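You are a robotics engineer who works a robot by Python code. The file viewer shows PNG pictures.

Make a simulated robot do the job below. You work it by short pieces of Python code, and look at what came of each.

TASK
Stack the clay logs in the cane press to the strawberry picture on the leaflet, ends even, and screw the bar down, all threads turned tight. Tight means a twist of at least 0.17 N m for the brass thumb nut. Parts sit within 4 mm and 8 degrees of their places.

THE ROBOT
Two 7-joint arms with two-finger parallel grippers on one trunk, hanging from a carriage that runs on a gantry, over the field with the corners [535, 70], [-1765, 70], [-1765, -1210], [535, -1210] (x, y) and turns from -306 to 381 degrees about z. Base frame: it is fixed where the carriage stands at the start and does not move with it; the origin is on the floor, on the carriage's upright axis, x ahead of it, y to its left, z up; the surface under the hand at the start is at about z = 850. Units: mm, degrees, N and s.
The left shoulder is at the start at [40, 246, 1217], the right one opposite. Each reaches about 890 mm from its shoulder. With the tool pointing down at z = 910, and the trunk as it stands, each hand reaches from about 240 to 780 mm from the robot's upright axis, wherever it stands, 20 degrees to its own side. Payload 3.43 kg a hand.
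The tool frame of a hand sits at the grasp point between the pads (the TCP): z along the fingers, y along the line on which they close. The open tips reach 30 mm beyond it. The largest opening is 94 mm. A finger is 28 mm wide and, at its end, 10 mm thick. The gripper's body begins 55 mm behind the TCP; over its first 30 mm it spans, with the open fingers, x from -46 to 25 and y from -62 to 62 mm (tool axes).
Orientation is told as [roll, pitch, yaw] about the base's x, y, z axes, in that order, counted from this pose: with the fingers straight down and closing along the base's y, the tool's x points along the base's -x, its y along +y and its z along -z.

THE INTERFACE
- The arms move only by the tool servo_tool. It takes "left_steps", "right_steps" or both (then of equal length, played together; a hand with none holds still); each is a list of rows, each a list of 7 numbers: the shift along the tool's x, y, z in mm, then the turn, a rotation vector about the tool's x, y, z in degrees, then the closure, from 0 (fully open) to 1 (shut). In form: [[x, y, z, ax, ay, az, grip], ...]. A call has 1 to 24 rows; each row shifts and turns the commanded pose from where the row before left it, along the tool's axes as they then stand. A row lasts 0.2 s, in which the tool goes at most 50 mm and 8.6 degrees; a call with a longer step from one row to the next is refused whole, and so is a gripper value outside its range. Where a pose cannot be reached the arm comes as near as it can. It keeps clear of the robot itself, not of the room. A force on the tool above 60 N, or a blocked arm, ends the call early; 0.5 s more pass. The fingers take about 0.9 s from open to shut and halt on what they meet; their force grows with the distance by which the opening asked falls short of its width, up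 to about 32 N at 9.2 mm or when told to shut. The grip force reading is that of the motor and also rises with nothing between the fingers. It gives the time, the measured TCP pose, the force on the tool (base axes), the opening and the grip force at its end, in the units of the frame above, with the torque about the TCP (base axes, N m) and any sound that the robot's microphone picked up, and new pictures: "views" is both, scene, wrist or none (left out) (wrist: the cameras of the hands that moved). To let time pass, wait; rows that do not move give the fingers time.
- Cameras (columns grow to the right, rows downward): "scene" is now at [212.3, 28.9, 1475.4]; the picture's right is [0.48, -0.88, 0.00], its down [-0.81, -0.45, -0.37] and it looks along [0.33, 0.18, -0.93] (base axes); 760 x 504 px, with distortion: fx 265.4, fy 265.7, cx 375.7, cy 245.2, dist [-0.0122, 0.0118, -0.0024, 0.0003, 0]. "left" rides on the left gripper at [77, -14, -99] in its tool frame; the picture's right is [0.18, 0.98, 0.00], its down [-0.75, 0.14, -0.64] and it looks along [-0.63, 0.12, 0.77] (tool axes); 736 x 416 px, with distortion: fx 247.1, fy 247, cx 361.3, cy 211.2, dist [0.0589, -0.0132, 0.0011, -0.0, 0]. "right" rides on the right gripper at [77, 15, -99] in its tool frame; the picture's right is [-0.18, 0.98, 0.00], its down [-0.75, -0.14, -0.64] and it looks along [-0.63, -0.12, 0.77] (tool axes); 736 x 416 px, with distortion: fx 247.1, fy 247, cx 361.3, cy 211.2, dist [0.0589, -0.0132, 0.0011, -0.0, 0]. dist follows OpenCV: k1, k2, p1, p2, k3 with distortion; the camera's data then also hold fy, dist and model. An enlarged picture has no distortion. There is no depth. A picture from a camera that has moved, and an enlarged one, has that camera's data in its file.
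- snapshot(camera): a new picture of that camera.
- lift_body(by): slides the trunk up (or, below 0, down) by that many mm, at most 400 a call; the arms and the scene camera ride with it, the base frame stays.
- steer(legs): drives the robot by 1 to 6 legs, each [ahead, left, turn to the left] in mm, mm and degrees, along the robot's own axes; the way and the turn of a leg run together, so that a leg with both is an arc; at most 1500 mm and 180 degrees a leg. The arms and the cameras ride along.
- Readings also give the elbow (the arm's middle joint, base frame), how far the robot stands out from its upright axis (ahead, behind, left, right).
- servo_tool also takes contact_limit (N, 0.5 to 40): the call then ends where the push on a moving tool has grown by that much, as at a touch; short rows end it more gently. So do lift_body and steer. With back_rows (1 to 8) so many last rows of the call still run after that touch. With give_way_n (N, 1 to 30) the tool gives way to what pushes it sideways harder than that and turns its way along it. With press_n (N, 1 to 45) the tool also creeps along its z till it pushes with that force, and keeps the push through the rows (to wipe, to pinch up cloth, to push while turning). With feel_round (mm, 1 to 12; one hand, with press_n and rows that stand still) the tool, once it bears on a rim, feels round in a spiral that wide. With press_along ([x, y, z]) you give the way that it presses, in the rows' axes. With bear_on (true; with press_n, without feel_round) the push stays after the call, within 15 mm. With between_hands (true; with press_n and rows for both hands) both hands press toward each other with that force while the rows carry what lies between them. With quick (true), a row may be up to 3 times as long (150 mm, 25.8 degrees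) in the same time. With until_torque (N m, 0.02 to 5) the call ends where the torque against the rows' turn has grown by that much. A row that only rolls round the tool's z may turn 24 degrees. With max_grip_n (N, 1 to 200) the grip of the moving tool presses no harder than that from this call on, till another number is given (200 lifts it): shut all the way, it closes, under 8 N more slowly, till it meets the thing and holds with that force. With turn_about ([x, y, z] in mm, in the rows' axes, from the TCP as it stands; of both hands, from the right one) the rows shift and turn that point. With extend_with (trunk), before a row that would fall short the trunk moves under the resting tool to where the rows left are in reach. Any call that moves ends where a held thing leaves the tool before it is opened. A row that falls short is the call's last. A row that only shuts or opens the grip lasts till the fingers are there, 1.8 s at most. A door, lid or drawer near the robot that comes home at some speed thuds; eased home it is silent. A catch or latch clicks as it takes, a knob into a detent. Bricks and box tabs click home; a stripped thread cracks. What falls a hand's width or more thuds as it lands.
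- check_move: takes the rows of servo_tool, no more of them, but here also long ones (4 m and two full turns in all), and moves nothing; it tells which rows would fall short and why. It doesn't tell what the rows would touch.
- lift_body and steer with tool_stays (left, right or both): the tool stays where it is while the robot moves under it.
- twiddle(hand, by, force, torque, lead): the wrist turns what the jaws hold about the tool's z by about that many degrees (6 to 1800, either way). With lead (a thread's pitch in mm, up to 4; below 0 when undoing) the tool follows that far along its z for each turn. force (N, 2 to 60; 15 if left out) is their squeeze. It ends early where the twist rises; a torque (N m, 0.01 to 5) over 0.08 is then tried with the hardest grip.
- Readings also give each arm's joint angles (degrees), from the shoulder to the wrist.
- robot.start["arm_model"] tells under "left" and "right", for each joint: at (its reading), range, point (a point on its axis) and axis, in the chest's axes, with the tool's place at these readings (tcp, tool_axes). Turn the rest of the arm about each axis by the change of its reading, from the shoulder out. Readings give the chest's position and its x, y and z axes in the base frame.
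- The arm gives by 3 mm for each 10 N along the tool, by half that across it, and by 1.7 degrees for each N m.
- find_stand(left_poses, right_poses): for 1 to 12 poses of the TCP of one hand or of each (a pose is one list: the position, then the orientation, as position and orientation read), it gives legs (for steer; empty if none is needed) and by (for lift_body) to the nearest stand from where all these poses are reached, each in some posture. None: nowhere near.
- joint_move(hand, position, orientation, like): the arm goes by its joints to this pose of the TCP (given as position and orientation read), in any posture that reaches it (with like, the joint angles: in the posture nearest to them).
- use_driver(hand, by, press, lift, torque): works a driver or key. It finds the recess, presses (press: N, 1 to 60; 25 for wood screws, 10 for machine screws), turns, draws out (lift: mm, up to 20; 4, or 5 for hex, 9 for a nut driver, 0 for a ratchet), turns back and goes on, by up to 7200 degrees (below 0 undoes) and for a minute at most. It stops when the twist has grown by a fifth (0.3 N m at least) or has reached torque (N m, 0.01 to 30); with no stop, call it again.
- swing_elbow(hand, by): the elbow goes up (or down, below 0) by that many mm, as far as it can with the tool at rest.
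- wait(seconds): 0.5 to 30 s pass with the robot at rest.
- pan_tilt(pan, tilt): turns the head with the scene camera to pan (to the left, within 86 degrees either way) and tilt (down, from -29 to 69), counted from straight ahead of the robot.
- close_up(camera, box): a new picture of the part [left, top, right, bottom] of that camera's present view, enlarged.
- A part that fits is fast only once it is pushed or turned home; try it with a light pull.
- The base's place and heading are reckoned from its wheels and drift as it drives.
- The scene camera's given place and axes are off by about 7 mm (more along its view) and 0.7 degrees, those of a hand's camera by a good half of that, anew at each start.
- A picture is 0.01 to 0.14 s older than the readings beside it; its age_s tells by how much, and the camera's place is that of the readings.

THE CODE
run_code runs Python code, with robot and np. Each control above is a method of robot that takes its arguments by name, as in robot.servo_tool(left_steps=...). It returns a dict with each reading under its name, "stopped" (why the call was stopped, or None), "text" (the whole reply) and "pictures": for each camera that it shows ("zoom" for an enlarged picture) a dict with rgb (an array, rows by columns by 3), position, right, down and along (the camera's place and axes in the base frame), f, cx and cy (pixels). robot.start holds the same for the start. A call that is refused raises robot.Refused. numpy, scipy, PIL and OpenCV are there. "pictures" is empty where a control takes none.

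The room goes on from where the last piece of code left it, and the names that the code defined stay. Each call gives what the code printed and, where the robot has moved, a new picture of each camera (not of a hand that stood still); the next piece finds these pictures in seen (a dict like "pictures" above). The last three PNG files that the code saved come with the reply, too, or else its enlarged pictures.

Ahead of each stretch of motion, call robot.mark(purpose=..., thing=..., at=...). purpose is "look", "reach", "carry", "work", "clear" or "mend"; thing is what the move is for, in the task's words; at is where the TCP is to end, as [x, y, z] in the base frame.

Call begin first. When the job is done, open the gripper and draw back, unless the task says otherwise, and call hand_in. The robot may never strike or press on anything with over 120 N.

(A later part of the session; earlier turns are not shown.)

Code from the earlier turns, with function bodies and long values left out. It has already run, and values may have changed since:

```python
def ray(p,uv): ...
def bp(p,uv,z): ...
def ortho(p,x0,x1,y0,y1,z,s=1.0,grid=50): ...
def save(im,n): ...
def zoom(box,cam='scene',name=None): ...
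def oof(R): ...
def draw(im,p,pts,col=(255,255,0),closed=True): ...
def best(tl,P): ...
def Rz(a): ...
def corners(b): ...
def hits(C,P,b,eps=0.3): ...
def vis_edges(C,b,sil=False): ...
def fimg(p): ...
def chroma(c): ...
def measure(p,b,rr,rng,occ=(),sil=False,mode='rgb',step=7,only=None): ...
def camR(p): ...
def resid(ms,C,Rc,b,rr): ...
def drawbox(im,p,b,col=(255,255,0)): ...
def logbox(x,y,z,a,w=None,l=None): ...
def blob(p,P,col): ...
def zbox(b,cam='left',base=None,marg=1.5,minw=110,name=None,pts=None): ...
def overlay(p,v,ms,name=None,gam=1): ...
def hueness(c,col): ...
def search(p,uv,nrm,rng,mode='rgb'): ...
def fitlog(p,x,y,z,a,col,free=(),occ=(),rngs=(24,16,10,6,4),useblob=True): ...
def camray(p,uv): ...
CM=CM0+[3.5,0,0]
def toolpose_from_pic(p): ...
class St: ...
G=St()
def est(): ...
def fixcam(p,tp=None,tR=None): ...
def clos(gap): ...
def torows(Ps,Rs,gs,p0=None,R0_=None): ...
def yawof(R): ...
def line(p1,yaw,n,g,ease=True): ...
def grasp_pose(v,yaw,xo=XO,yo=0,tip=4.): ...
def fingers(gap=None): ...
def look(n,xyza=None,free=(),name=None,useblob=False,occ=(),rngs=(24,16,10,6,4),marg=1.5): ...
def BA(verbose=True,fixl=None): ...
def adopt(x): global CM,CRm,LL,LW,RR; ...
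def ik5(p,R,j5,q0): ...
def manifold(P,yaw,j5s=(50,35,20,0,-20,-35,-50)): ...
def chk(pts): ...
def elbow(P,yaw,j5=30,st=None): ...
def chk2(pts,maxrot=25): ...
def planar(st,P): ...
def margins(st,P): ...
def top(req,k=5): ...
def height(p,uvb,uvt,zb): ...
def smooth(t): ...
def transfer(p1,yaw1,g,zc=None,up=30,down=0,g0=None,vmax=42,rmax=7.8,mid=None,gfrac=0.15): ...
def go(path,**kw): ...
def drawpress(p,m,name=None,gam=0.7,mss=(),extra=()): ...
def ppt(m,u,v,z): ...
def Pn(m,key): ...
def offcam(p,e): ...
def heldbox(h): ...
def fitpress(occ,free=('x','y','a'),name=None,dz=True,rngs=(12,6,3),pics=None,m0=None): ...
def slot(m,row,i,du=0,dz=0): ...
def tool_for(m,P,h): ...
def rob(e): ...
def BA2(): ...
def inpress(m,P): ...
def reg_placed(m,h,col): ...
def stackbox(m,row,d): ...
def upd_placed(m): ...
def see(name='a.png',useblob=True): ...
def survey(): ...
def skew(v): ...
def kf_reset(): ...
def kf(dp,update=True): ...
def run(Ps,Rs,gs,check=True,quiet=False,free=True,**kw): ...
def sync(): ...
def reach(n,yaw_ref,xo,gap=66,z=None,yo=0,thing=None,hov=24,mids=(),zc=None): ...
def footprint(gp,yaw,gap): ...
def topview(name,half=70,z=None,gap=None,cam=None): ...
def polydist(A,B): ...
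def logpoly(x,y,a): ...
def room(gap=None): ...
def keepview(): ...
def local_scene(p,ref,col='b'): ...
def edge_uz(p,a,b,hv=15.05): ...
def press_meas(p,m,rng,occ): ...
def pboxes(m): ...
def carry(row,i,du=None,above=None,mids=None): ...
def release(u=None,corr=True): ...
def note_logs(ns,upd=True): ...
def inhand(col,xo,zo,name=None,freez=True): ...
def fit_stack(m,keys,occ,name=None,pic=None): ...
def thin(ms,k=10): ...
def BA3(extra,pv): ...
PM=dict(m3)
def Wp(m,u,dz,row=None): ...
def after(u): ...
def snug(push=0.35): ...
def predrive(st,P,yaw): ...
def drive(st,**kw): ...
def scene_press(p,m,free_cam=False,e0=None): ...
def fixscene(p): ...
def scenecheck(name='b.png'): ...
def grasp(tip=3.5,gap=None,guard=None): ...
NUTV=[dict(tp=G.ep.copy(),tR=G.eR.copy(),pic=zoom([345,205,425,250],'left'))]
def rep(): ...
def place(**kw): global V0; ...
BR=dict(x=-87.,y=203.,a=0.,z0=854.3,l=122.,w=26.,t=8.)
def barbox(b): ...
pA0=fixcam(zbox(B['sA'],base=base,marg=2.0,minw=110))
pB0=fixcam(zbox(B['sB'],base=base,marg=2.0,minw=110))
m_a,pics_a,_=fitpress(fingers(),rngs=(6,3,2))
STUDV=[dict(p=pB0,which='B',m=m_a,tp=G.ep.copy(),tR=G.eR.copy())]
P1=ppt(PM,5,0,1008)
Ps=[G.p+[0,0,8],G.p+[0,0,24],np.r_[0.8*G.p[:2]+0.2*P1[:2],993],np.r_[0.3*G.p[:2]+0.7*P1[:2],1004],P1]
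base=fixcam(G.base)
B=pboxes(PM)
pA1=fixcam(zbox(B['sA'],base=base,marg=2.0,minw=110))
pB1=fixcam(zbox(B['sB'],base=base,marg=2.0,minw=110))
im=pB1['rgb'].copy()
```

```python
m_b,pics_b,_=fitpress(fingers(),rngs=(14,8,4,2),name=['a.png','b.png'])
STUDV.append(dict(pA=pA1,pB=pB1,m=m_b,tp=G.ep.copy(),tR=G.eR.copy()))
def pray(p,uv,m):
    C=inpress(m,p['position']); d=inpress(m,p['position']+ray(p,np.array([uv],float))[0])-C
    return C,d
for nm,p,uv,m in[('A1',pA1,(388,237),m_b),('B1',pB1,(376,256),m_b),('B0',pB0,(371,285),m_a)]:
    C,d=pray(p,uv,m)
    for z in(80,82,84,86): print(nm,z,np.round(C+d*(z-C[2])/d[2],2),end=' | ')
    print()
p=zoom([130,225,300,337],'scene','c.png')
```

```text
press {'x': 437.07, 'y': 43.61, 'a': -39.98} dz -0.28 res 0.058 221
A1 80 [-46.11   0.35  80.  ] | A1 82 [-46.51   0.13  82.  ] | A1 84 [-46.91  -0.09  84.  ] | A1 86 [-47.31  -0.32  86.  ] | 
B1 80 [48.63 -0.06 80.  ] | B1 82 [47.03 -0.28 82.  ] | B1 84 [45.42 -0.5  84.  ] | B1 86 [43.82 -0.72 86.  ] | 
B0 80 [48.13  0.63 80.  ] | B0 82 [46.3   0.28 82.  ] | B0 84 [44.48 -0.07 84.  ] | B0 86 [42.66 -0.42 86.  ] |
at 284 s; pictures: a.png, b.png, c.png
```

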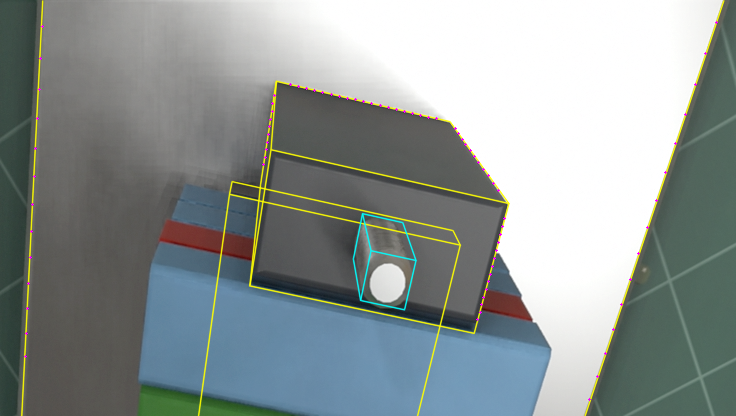

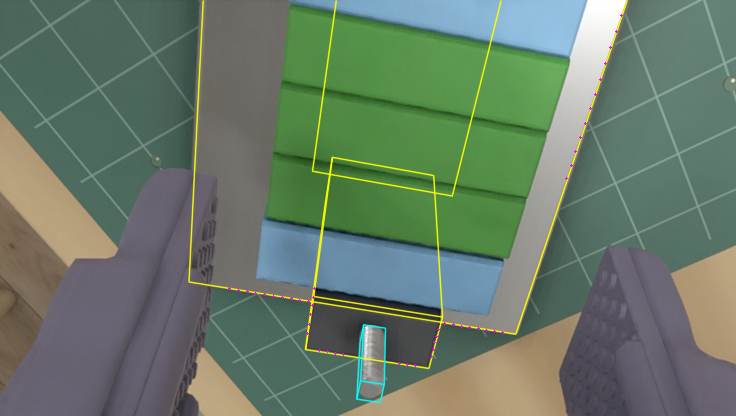

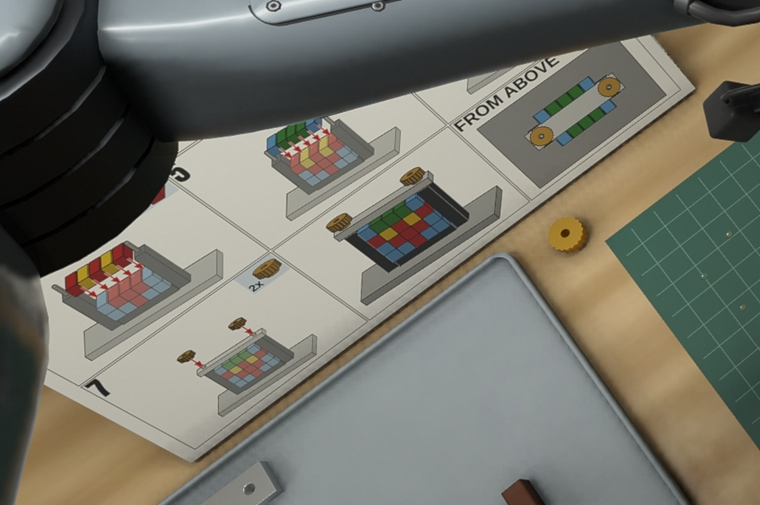

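```python
PM.update(us=46.6,zs=PM['zb']+82.2)
BR.update(x=-88.3,y=202.5,l=120.)
G.thing='bar'
P1=np.array([BR['x'],BR['y'],925.])
robot.mark(purpose="reach",thing="bar",at=[BR['x'],BR['y'],886.5])
path=transfer(P1,0,clos(34),up=0.1,down=25,mid=[[300,85,1005],[60,160,975]])
print(len(path[0]))
go(path)
base=fixcam(G.base); bb=barbox(BR)
pb=fixcam(zbox(bb,base=base,marg=1.15))
im=pb['rgb'].copy(); drawbox(im,pb,bb); save(im,'a.png')
```

```text
16
t 287.9 cmd [-88.3 202.5 925. ] est-cmd [-0.  -0.3  0.2] rot [ 0.11 -0.06 -0.25] F [0.5, -0.2, -0.1] gap 34.9 0.0 q [53.6, 88.9, -108.6, 88.8, -34.9, 0.3, 41.7]
at 288 s; pictures: scene, left, a.png
```

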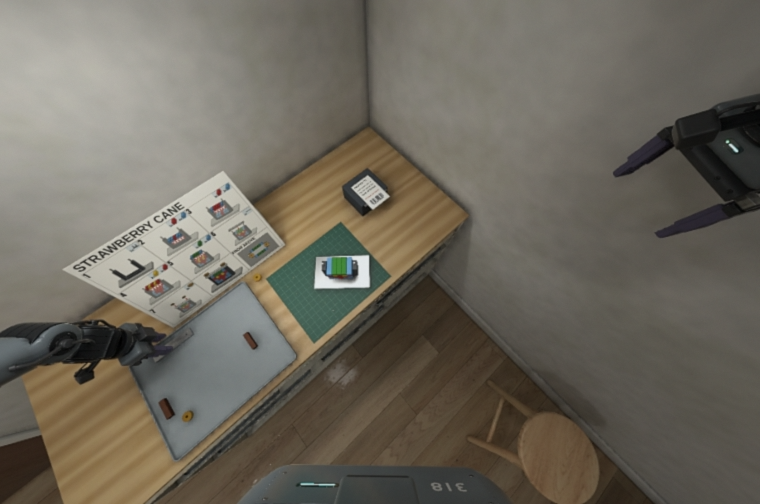

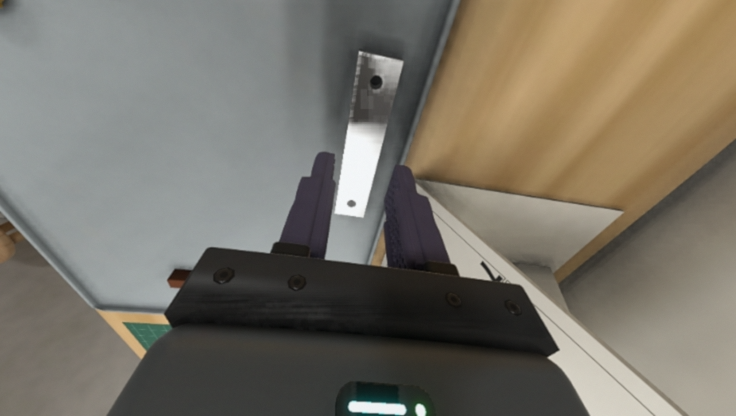

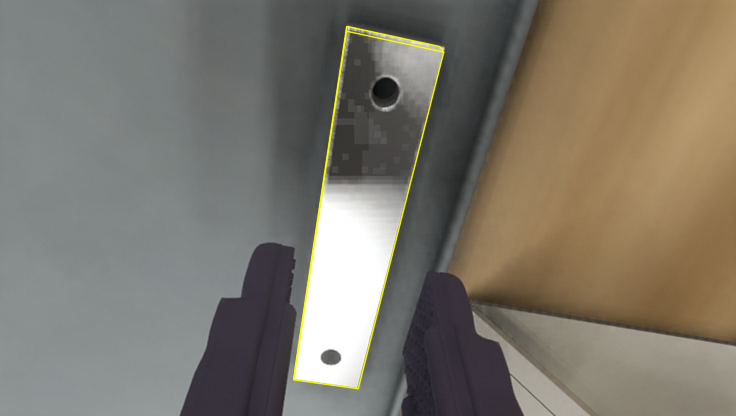

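```python
def circ(c,r,R=np.eye(3),n=48):
    t=np.linspace(0,2*np.pi,n,endpoint=False); return np.array(c)+(np.c_[np.cos(t),np.sin(t),0*t]*r)@R.T
zt=BR['z0']+BR['t']
hA=np.array([BR['x']-46.6,BR['y'],zt]); hB=np.array([BR['x']+46.6,BR['y'],zt])
pa=fixcam(zbox(None,base=base,pts=circ(hA,14),marg=1.3,minw=110)); pbb=fixcam(zbox(None,base=base,pts=circ(hB,14),marg=1.3,minw=110))
ims=[]
for p,h in((pa,hA),(pbb,hB)):
    im=p['rgb'].copy(); drawbox(im,p,bb); draw(im,p,circ(h,3.5),(255,0,255)); draw(im,p,[[-200,232,860],[0,232,860]],(0,255,255),False); ims.append(im)
save(np.vstack(ims),'a.png')
BARH=dict(pa=pa,pb=pbb,pall=pb,tp=G.ep.copy(),tR=G.eR.copy())
p=zoom([60,165,300,330],'scene','b.png')
scenecheck('c.png')
```

```text
scene press [435.96  41.51 -39.97] 0.113 model 436.1 42.5 -40.05
at 288 s; pictures: a.png, b.png, c.png
```

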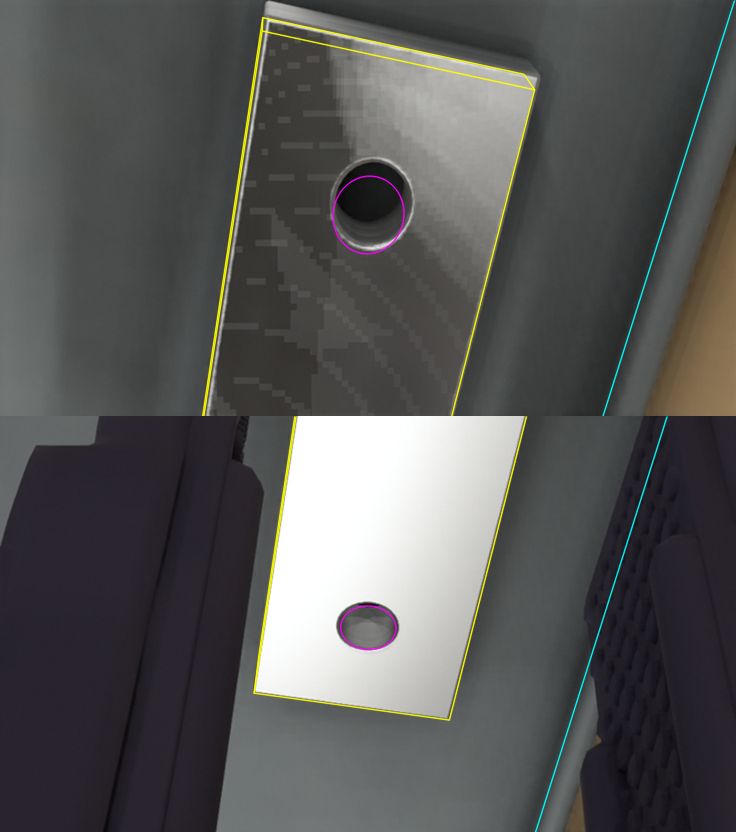

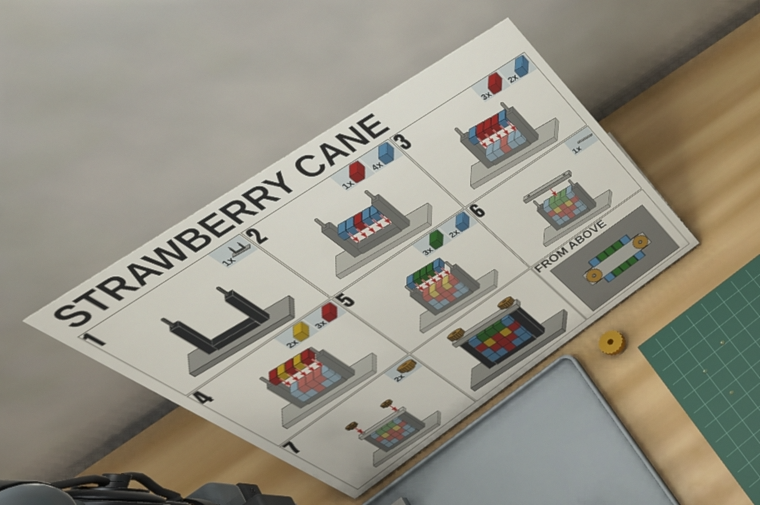

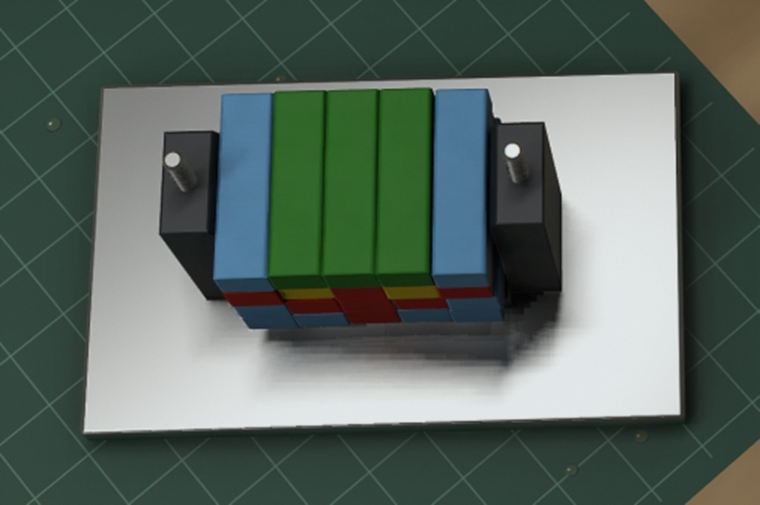

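```python
for z in(860,861,862,863,864):
    a=bp(pa,np.array([[372,204.]]),z)[0]; b=bp(pbb,np.array([[367.5,210.]]),z)[0]
    print(z,a.round(2),b.round(2),np.linalg.norm(a-b).round(2),((a+b)/2).round(2),np.degrees(np.arctan2(*(b-a)[[1,0]])).round(2))
# thickness from near end face
t=bp(pa,np.array([[263,18.],[535,88.]]),862.3); print(t, np.linalg.norm(t[0]-t[1]))
for z in(852,853,854,855,856): print(z,bp(pa,np.array([[266,1.],[536,64.]]),z).round(2).tolist())
print(G.ep,yawof(G.eR),G.p)
```

```text
860 [-135.45  202.89  860.  ] [-40.13 202.63 860.  ] 95.32 [-87.79 202.76 860.  ] -0.16
861 [-135.67  202.8   861.  ] [-40.91 202.54 861.  ] 94.75 [-88.29 202.67 861.  ] -0.16
862 [-135.88  202.7   862.  ] [-41.69 202.44 862.  ] 94.18 [-88.78 202.57 862.  ] -0.16
863 [-136.09  202.6   863.  ] [-42.47 202.35 863.  ] 93.61 [-89.28 202.48 863.  ] -0.16
864 [-136.3   202.51  864.  ] [-43.25 202.25 864.  ] 93.04 [-89.77 202.38 864.  ] -0.16
[[-149.28  189.45  862.3 ]
 [-148.41  215.55  862.3 ]] 26.118760486832688
852 [[-149.38, 189.66, 852.0], [-149.04, 216.85, 852.0]]
853 [[-149.5, 189.64, 853.0], [-149.17, 216.68, 853.0]]
854 [[-149.62, 189.62, 854.0], [-149.29, 216.51, 854.0]]
855 [[-149.74, 189.61, 855.0], [-149.41, 216.34, 855.0]]
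856 [[-149.87, 189.59, 856.0], [-149.53, 216.17, 856.0]]
[-88.35 202.2  925.18] -0.24997006667926575 [-88.31 202.44 925.07]
at 288 s; pictures: none, as the robot has not moved
```

```python
BR.update(x=-89.1,y=202.5,a=-0.16)
P1=np.array([BR['x'],BR['y']+0.2,886.2])
robot.mark(purpose="reach",thing="bar",at=[float(a) for a in P1])
Ps,Rs,gs=line(P1,0.0,5,clos(30.5))
rd=run(Ps,Rs,gs,contact_limit=6)
if not rd['stopped'] and abs(G.ep[2]-886.2)<1.2:
    rd=run([G.p],[G.R],[1.0],max_grip_n=25,free=False)
base=fixcam(G.base); bb=barbox(BR)
pb=fixcam(zbox(bb,base=base,marg=1.15))
im=pb['rgb'].copy(); drawbox(im,pb,bb); save(im,'a.png')
```

```text
t 290.2 cmd [-89.1 202.7 886.2] est-cmd [0.5 0.1 1.1] rot [ 0.08 -0.08 -0.25] F [0.0, -0.1, -0.8] gap 31.9 0.1 q [55.0, 82.6, -117.0, 82.4, -28.1, 2.4, 44.0]
t 291.5 cmd [-89.  202.8 886.5] est-cmd [0.4 0.  0.7] rot [ 0.06 -0.16 -0.23] F [-0.1, 1.0, 1.0] gap 25.1 25.1 q [54.9, 82.6, -116.9, 82.4, -28.1, 2.5, 44.0]
at 292 s; pictures: scene, left, a.png
```

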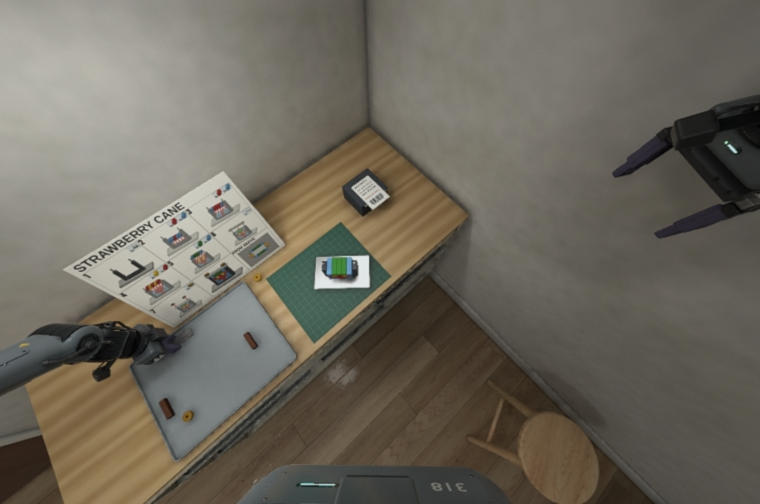

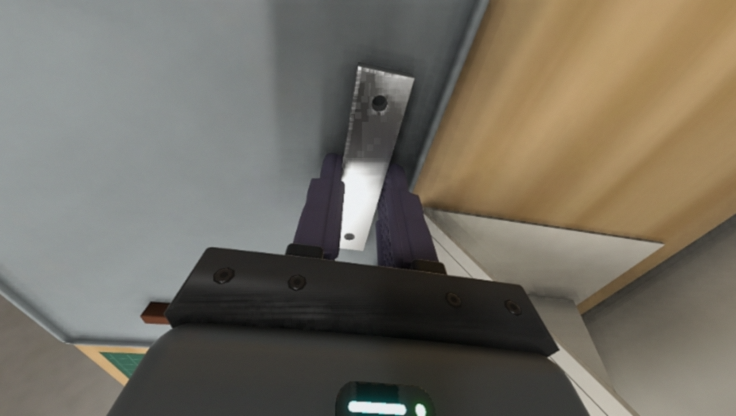

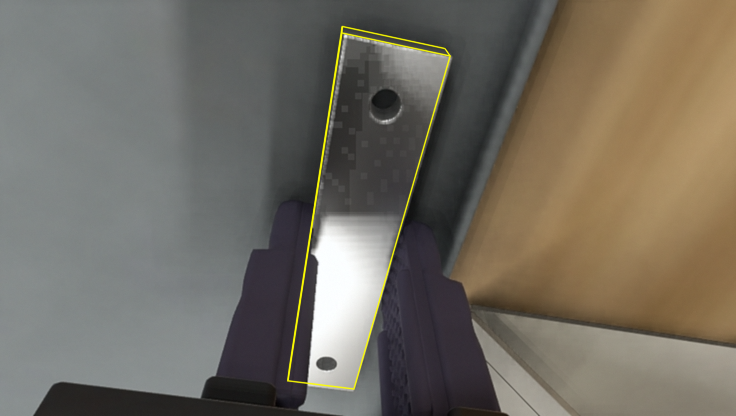

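```python
pa0=fixcam(zbox(None,base=base,pts=circ([BR['x']-46.6,BR['y'],862.8],14),marg=1.3,minw=110)); pb0=fixcam(zbox(None,base=base,pts=circ([BR['x']+46.6,BR['y'],862.8],14),marg=1.3,minw=110))
BARG=dict(pa=pa0,pb=pb0,tp=G.ep.copy(),tR=G.eR.copy())
hAt=G.eR.T@(np.array([BR['x']-46.6,BR['y'],862.8])-G.ep); hBt=G.eR.T@(np.array([BR['x']+46.6,BR['y'],862.8])-G.ep); print(hAt,hBt)
P1=ppt(PM,0,0,996)
robot.mark(purpose="carry",thing="bar",at=[float(P1[0]),float(P1[1]),966.5])
go(transfer(P1,-40,1.0,up=45,down=22,mid=[[60,155,985],[300,85,1020]],vmax=40))
base=fixcam(G.base)
hA=G.ep+G.eR@hAt; hB=G.ep+G.eR@hBt
pa=fixcam(zbox(None,base=base,pts=circ(hA,14),marg=1.3,minw=110)); pbb=fixcam(zbox(None,base=base,pts=circ(hB,14),marg=1.3,minw=110))
ims=[]
for p,h in((pa,hA),(pbb,hB)):
    im=p['rgb'].copy(); draw(im,p,circ(h,3.9),(255,0,255)); 
    for k in('sA','sB','A','B'): drawbox(im,p,pboxes(PM)[k])
    ims.append(im)
save(np.vstack(ims),'a.png')
```

```text
[47.18 -0.53 24.3 ] [-46.02  -0.13  24.53]
t 295.3 cmd [436.1  42.5 996. ] est-cmd [ 1.4 -0.6 -0.7] rot [0.24 0.16 0.02] F [1.6, 0.1, -0.8] gap 25.1 25.1 q [73.8, 24.9, -101.9, 88.6, -70.9, -14.4, 64.8]
at 295 s; pictures: scene, left, a.png
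```

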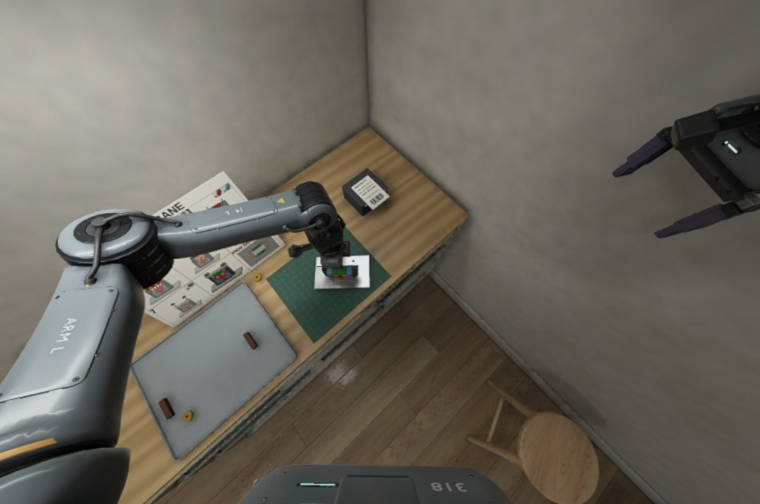

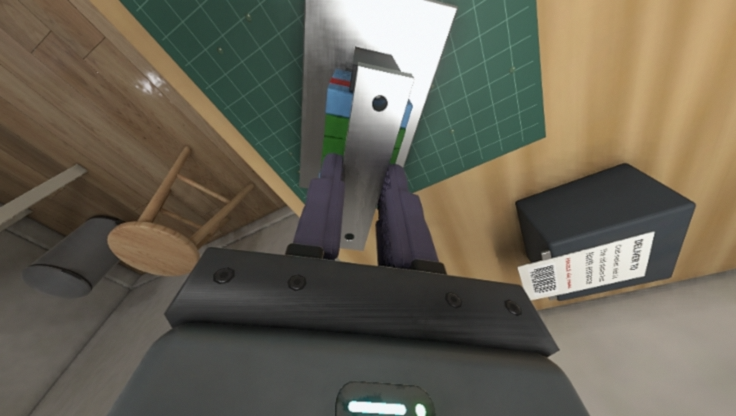

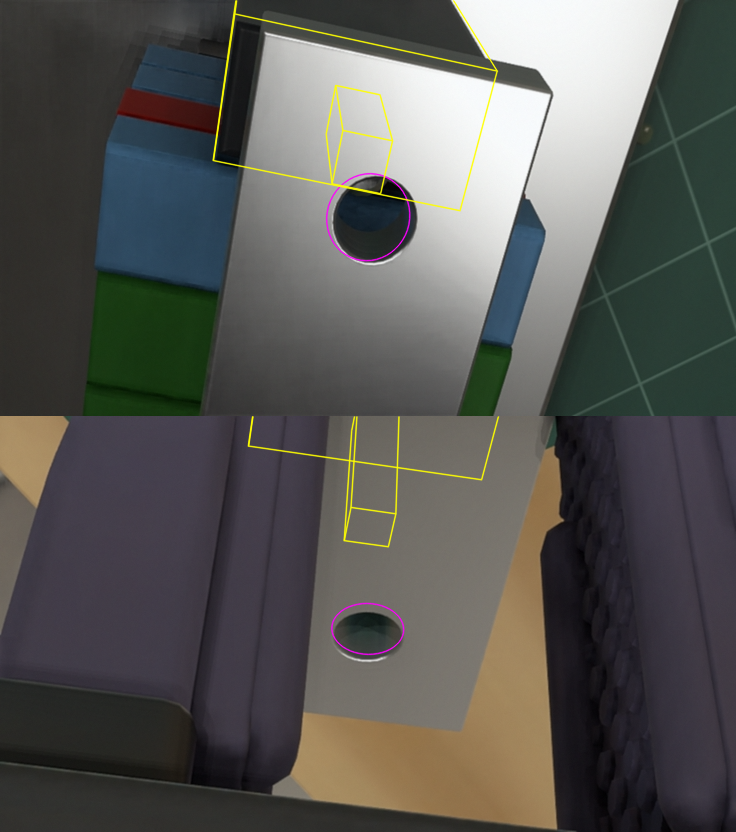

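```python
def tray_(p,uv):  # ray in tool frame
    return CM.copy(), G.eR.T@ray(p,np.array([uv],float))[0]
def holes_in_hand(pa,uva,pb,uvb,sp=93.4):
    Ca,da=tray_(pa,uva); Cb,db=tray_(pb,uvb)
    f=lambda z:(Ca+da*(z-Ca[2])/da[2],Cb+db*(z-Cb[2])/db[2])
    from scipy.optimize import brentq
    z=brentq(lambda z:np.linalg.norm(f(z)[0]-f(z)[1])-sp,10,40); return f(z)
hAt,hBt=holes_in_hand(pa,(375,220),pbb,(367.5,220)); print(hAt.round(2),hBt.round(2))
def heldbar():
    c=(hAt+hBt)/2+[0,0,4]; ang=np.degrees(np.arctan2(*(hAt-hBt)[[1,0]]))
    return (G.ep+G.eR@c,G.eR@Rz(ang),np.array([60.5,13.3,4.3]))
hb=heldbar(); occ=fingers()+[(hb[0],hb[1],hb[2]+1)]
m_c,pics_c,_=fitpress(occ,rngs=(12,6,3,2),name=['a.png','b.png','c.png'])
for h in(hAt,hBt): print(inpress(m_c,G.ep+G.eR@(h+[0,0,8])).round(2))
```

```text
[47.31  0.09 23.52] [-46.09  -0.06  23.52]
press {'x': 436.32, 'y': 42.14, 'a': -40.45} dz 0.69 res 0.076 174
[-46.38   0.35  90.66]
[47.02  0.98 90.2 ]
at 295 s; pictures: a.png, b.png, c.png
```

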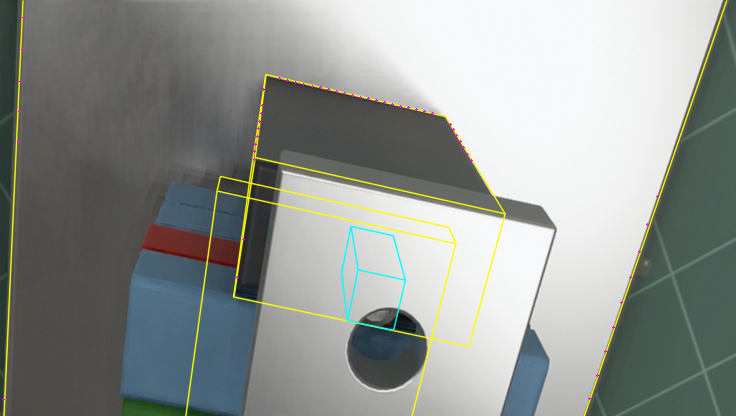

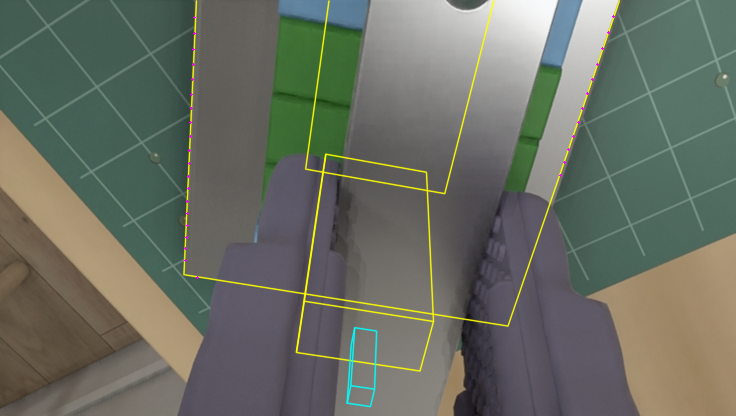

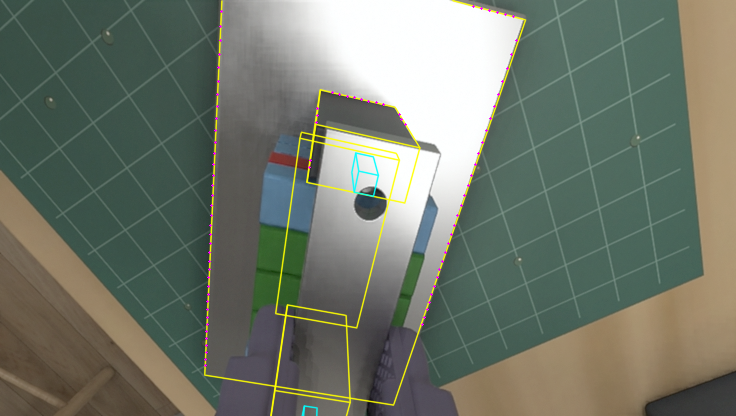

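```python
P1=G.p+Rz(m_c['a'])@np.array([0.2,-0.6,-6.7])
Ps,Rs,gs=line(P1,-40.35,3,1.0)
rd=run(Ps,Rs,gs,contact_limit=3); G.yaw=-40.35
def barlook():
    global pa,pbb,m_c
    base=fixcam(G.base); hA=G.ep+G.eR@hAt; hB=G.ep+G.eR@hBt
    pa=fixcam(zbox(None,base=base,pts=circ(hA,14),marg=1.3,minw=110))
    hb=heldbar(); occ=fingers()+[(hb[0],hb[1],hb[2]+1)]
    m_c,pics_c,_=fitpress(occ,rngs=(12,6,3,2))
    for h in(hAt,hBt): print(inpress(m_c,G.ep+G.eR@(h+[0,0,8])).round(2))
    im=pa['rgb'].copy(); draw(im,pa,circ(hA,4.0),(255,0,255)); draw(im,pa,circ(ppt(m_c,-46.6,0,m_c['zb']+82.2),2.0),(0,255,255)); save(im,'a.png')
    sb=fixscene(robot.snapshot(camera='scene')['pictures']['scene'])
    zbox(None,'scene',base=sb,pts=np.r_[corners(hb),corners(pboxes(PM)['B']),corners(pboxes(PM)['A'])],marg=1.1,minw=60,name='b.png')
barlook()
```

```text
t 296.4 cmd [436.3  41.7 989. ] est-cmd [ 0.1 -0.2 -0.6] rot [ 0.24  0.14 -0.15] F [1.1, 0.4, -1.3] gap 25.1 25.5 q [73.3, 24.7, -102.3, 88.1, -70.3, -14.7, 63.9]
press {'x': 436.04, 'y': 42.59, 'a': -40.47} dz -0.35 res 0.065 175
[-46.52  -0.48  84.79]
[46.88 -0.68 84.36]
at 296 s; pictures: scene, left, a.png, b.png
```

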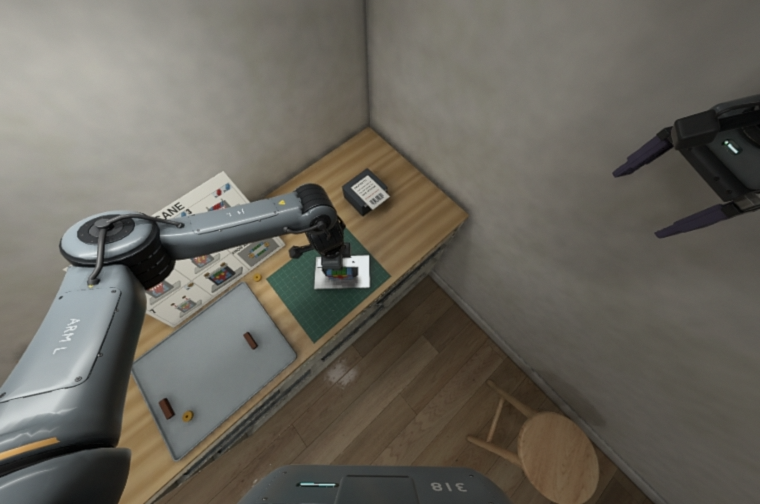

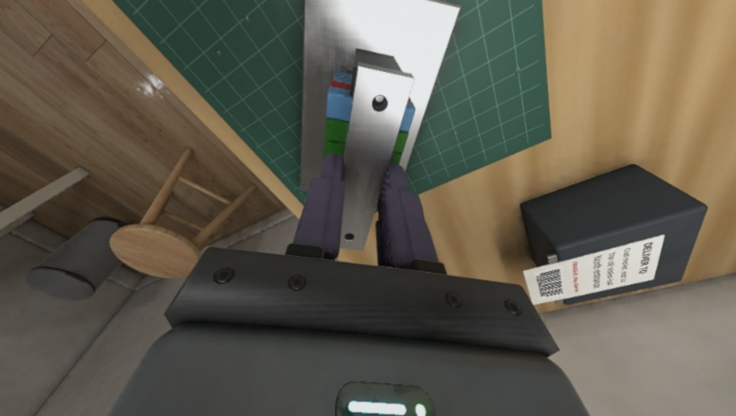

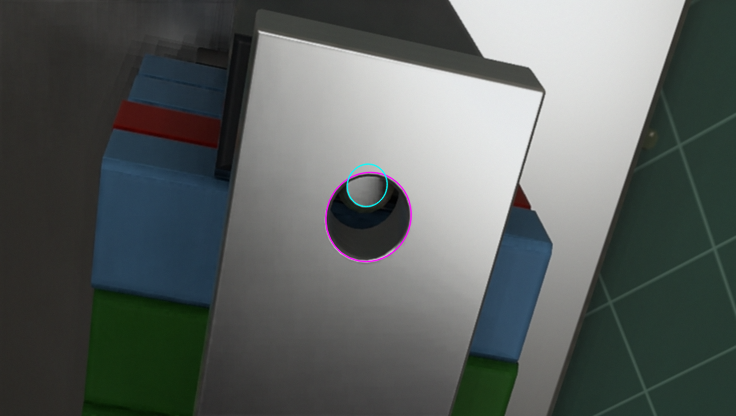

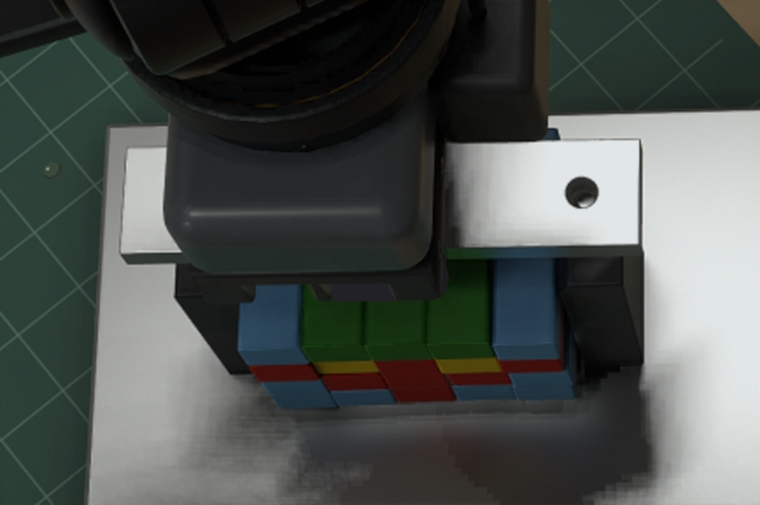

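```python
p0=G.p.copy(); dv=Rz(m_c['a'])@np.array([0,0.4,0])
dz=np.cumsum([1.5,1.3,1.3,1.5,2,3,3.5,3.5,2.5,1.5,1,0.8,0.8,0.8]); print(dz[-1])
Ps=[p0+dv-[0,0,d] for d in dz]
robot.mark(purpose="carry",thing="bar",at=[float(a) for a in p0+dv-[0,0,23]])
rd=run(Ps,[G.R]*len(Ps),[1.0]*len(Ps),contact_limit=5,free=False)
print(rd['text'][:700])
barlook()
```

```text
25.000000000000004
STOPPED: stopped in row 14 (left hand): the force on the tool changed by as much as was asked; the 
t 299.9 cmd [436.5  42.  967. ] est-cmd [-0.1  0.6  0. ] rot [ 0.12 -0.11  0.  ] F [1.2, 1.4, -1.2] gap 25.1 25.1 q [71.1, 24.0, -103.1, 85.2, -67.6, -15.6, 61.6]
clock: 299.9
left_position: [436.2, 42.6, 967.6]
left_orientation: [0.2, 0.0, -40.4]
left_ft_force: [1.2, 1.4, -1.2]
left_moment: [0.03, 0.0, 0.03]
left_finger_gap: 25.1
left_finger_force: 25.1
left_joint angles: [71.1, 24.0, -103.1, 85.2, -67.6, -15.6, 61.6]
left_elbow: [183.3, 117.6, 1345.9]
right_position: [796.0, -319.1, 1390.5]
right_orientation: [-0.1, 0.1, -27.0]
right_ft_force: [0.7, -0.2, -0.2]
right_moment: [-0.01, -0.02, 0.0]
right_finger_gap: 94.1
right_finger_force: 0.1
right_joint angles: [158.1, 49.8, -147.5, 107.9, -81.4, 36.3, -155.2]
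right_elbow: [689.6, -596.5, 1658.7]
left joints allow a turn about the tool's z of: [250.0, -120.0]
trunk travel left (down, up): [-768.0, 13
press {'x': 436.11, 'y': 42.7, 'a': -40.09} dz 1.76 res 0.028 168
[-46.96   0.52  61.09]
[46.44 -0.06 61.06]
at 300 s; pictures: scene, left, a.png, b.png
```

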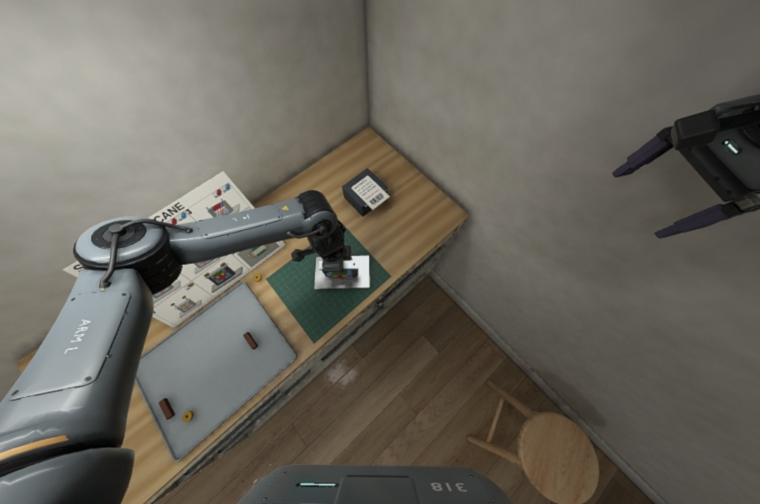

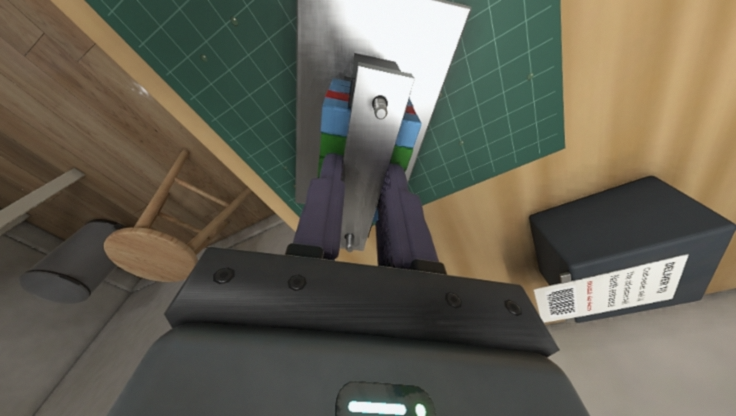

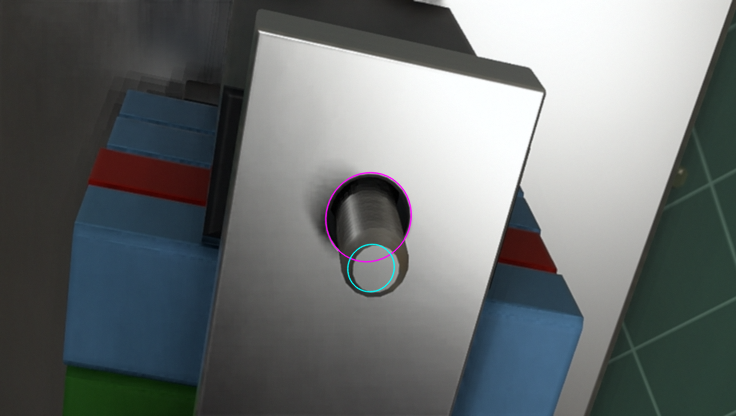

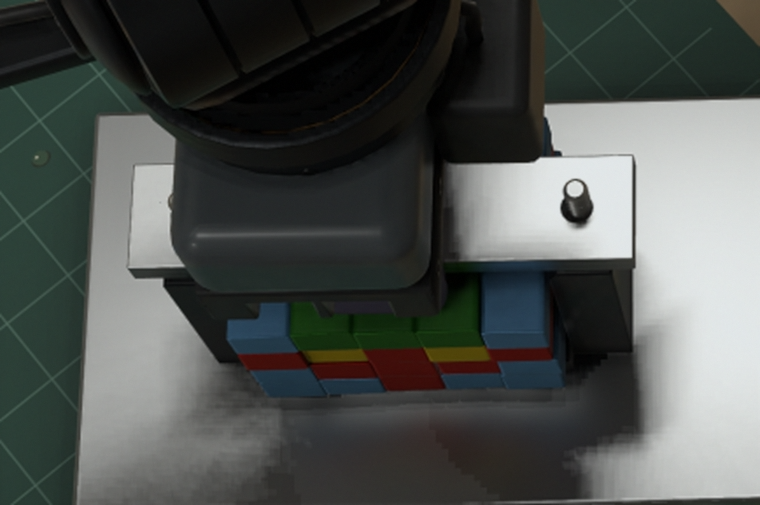

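```python
sb=fixscene(robot.snapshot(camera='scene')['pictures']['scene'])
p=fixscene(zbox(None,'scene',base=sb,pts=circ([211,212,856],45),marg=1.1,minw=60))
im=ortho(p,150,280,160,280,862,5,grid=10); save(im,'a.png')
im=p['rgb'].copy(); draw(im,p,circ([211,212,863.4],12.7),(255,0,255)); draw(im,p,[[100,245,849.4],[300,245,849.4]],(0,255,255),False); save(im,'b.png')
print([ (type(v), list(v.keys())[:20]) for v in NUTV])
save(np.vstack([v['rgb'] for v in NUTV]) if 'rgb' in NUTV[0] else im,'c.png')
```

```text
[(<class 'dict'>, ['tp', 'tR', 'pic']), (<class 'dict'>, ['tp', 'tR', 'pic'])]
at 300 s; pictures: a.png, b.png, c.png
```

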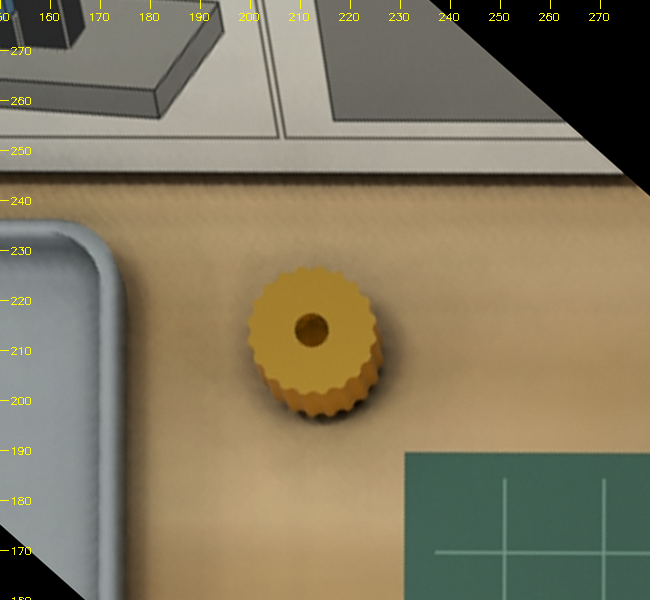

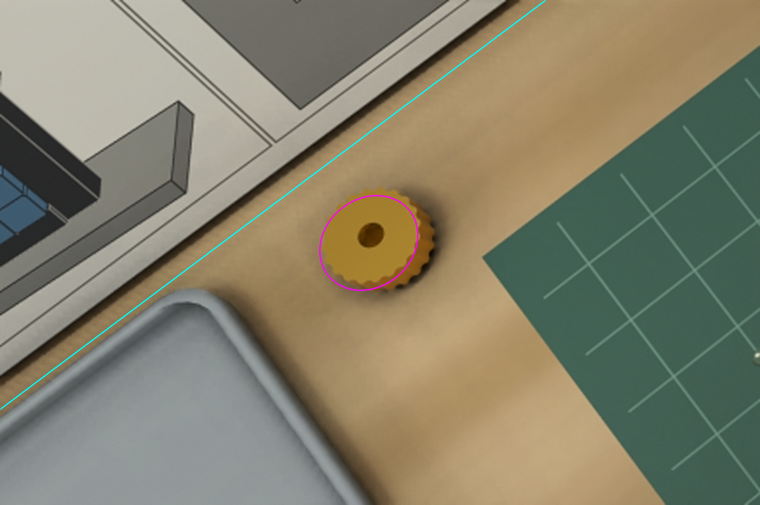

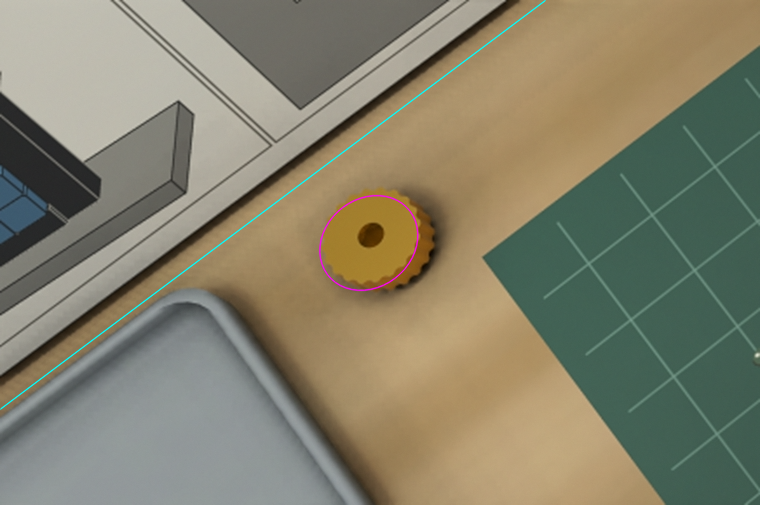

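```python
robot.mark(purpose="clear",thing="bar",at=[float(G.p[0]),float(G.p[1]),1000.])
run([G.p],[G.R],[clos(35)],free=False); sync()
N2=np.array([212.3,213.7,863.0])
robot.mark(purpose="reach",thing="brass thumb nut",at=[212.3,213.7,884.])
go(transfer([N2[0],N2[1],915],-40,clos(35),up=42,down=40,mid=[[370,93,1005]]))
base=fixcam(G.base)
pn=fixcam(zbox(None,base=base,pts=circ(N2-[0,0,6],22),marg=1.2,minw=110))
im=pn['rgb'].copy(); draw(im,pn,circ(N2,12.7),(255,0,255)); draw(im,pn,circ(N2,3.3),(255,0,255)); save(im,'a.png'); save(pn['rgb'],'b.png')
NH2=dict(p=pn,tp=G.ep.copy(),tR=G.eR.copy())
scenecheck('c.png')
```

```text
t 300.9 cmd [436.5  42.  967. ] est-cmd [-0.3  0.1 -0.2] rot [ 0.07 -0.06  0.01] F [0.4, -0.2, 0.1] gap 35.1 0.1 q [71.0, 24.0, -103.0, 85.2, -67.6, -15.6, 61.6]
t 303.9 cmd [212.3 213.7 915. ] est-cmd [ 0.3  0.5 -2.1] rot [-0.03 -0.15  0.07] F [0.1, 0.3, -0.7] gap 35.1 0.0 q [67.6, 54.8, -108.7, 82.5, -51.5, -8.1, 29.0]
scene press [435.92  41.49 -39.98] 0.143 model 436.1 42.5 -40.05
at 304 s; pictures: scene, left, a.png, b.png, c.png
```

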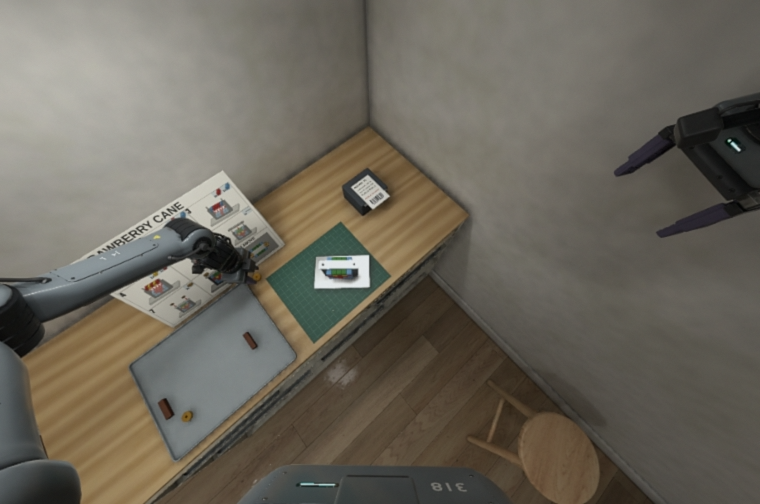

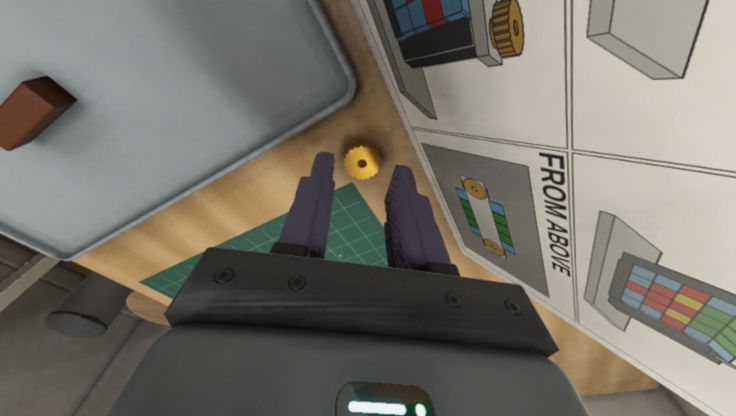

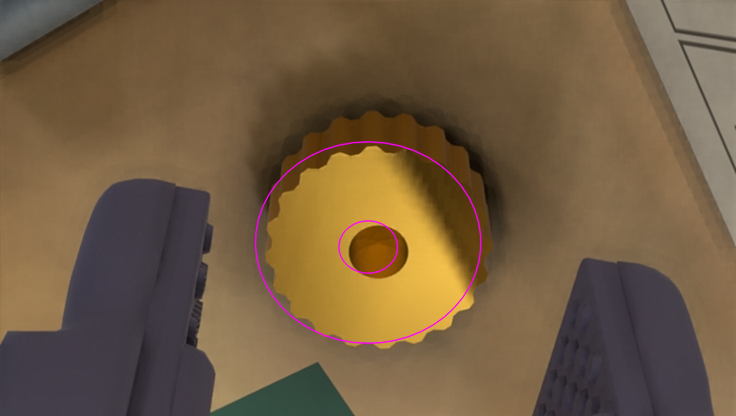

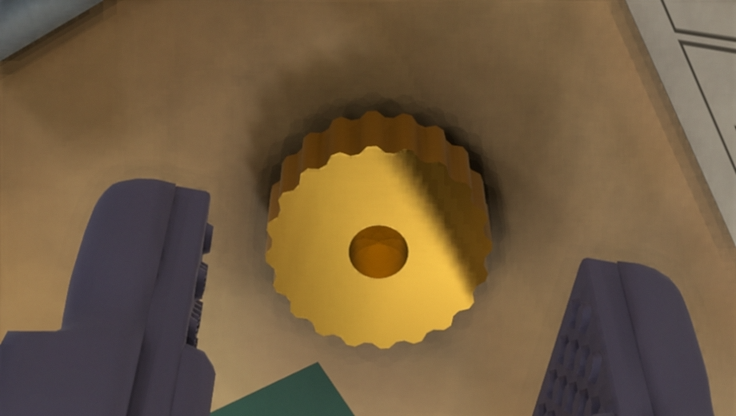

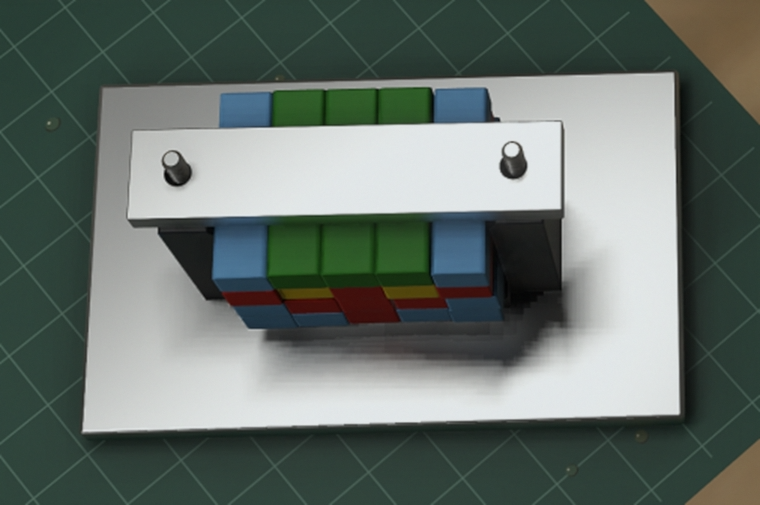

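```python
sb=fixscene(robot.snapshot(camera='scene')['pictures']['scene'])
def tri(rays):
    A=sum(np.eye(3)-np.outer(d,d) for C,d in rays); b=sum((np.eye(3)-np.outer(d,d))@C for C,d in rays); X=np.linalg.solve(A,b)
    return X,[round(float(np.linalg.norm(np.cross(X-C,d))),2) for C,d in rays]
def R1(p,uv):
    d=ray(p,np.array([uv],float))[0]; return p['position'],d/np.linalg.norm(d)
print(tri([R1(pn,(378.5,251.5)),R1(p,(370.5,235.5))]))
for z in(860,861,862,863,864,865):
    c=bp(pn,np.array([[378.5,251.5]]),z)[0]; e=bp(pn,np.array([[372,146.5],[385,349],[265,247],[493,252],[349,251],[408.5,252]]),z)
    C,d=R1(pn,(373,110.5)); t=((e[0]-C)[:2]@d[:2])/(d[:2]@d[:2]); zb_=(C+d*t)[2]
    print(z,c.round(2),np.linalg.norm(e-c,axis=1).round(2),'knurl bottom',round(zb_,2),'in tool',(G.eR.T@(c-G.ep)).round(2))
ims=[]
for v in NUTV:
    ims.append(v['pic']['rgb'])
save(np.vstack(ims),'a.png')
zbox(None,base=base,pts=None if False else bp(base,np.array([[470,0.],[540,70.]]),880),marg=1.3,minw=130,name='b.png')
```

```text
(array([212.84, 213.99, 862.87]), [0.76, 0.76])
860 [214.87 213.68 860.  ] [12.96 13.26 13.06 13.2   3.4   3.46] knurl bottom 850.65 in tool [-1.89  0.99 52.95]
861 [214.38 213.94 861.  ] [12.88 13.17 12.98 13.11  3.38  3.44] knurl bottom 851.71 in tool [-1.35  0.89 51.95]
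862 [213.89 214.21 862.  ] [12.79 13.09 12.9  13.03  3.36  3.41] knurl bottom 852.77 in tool [-0.81  0.78 50.95]
863 [213.41 214.48 863.  ] [12.71 13.   12.81 12.94  3.33  3.39] knurl bottom 853.83 in tool [-0.27  0.67 49.95]
864 [212.92 214.74 864.  ] [12.63 12.92 12.73 12.86  3.31  3.37] knurl bottom 854.89 in tool [ 0.27  0.57 48.95]
865 [212.43 215.01 865.  ] [12.54 12.83 12.64 12.77  3.29  3.35] knurl bottom 855.95 in tool [ 0.82  0.46 47.95]
at 304 s; pictures: a.png, b.png
```

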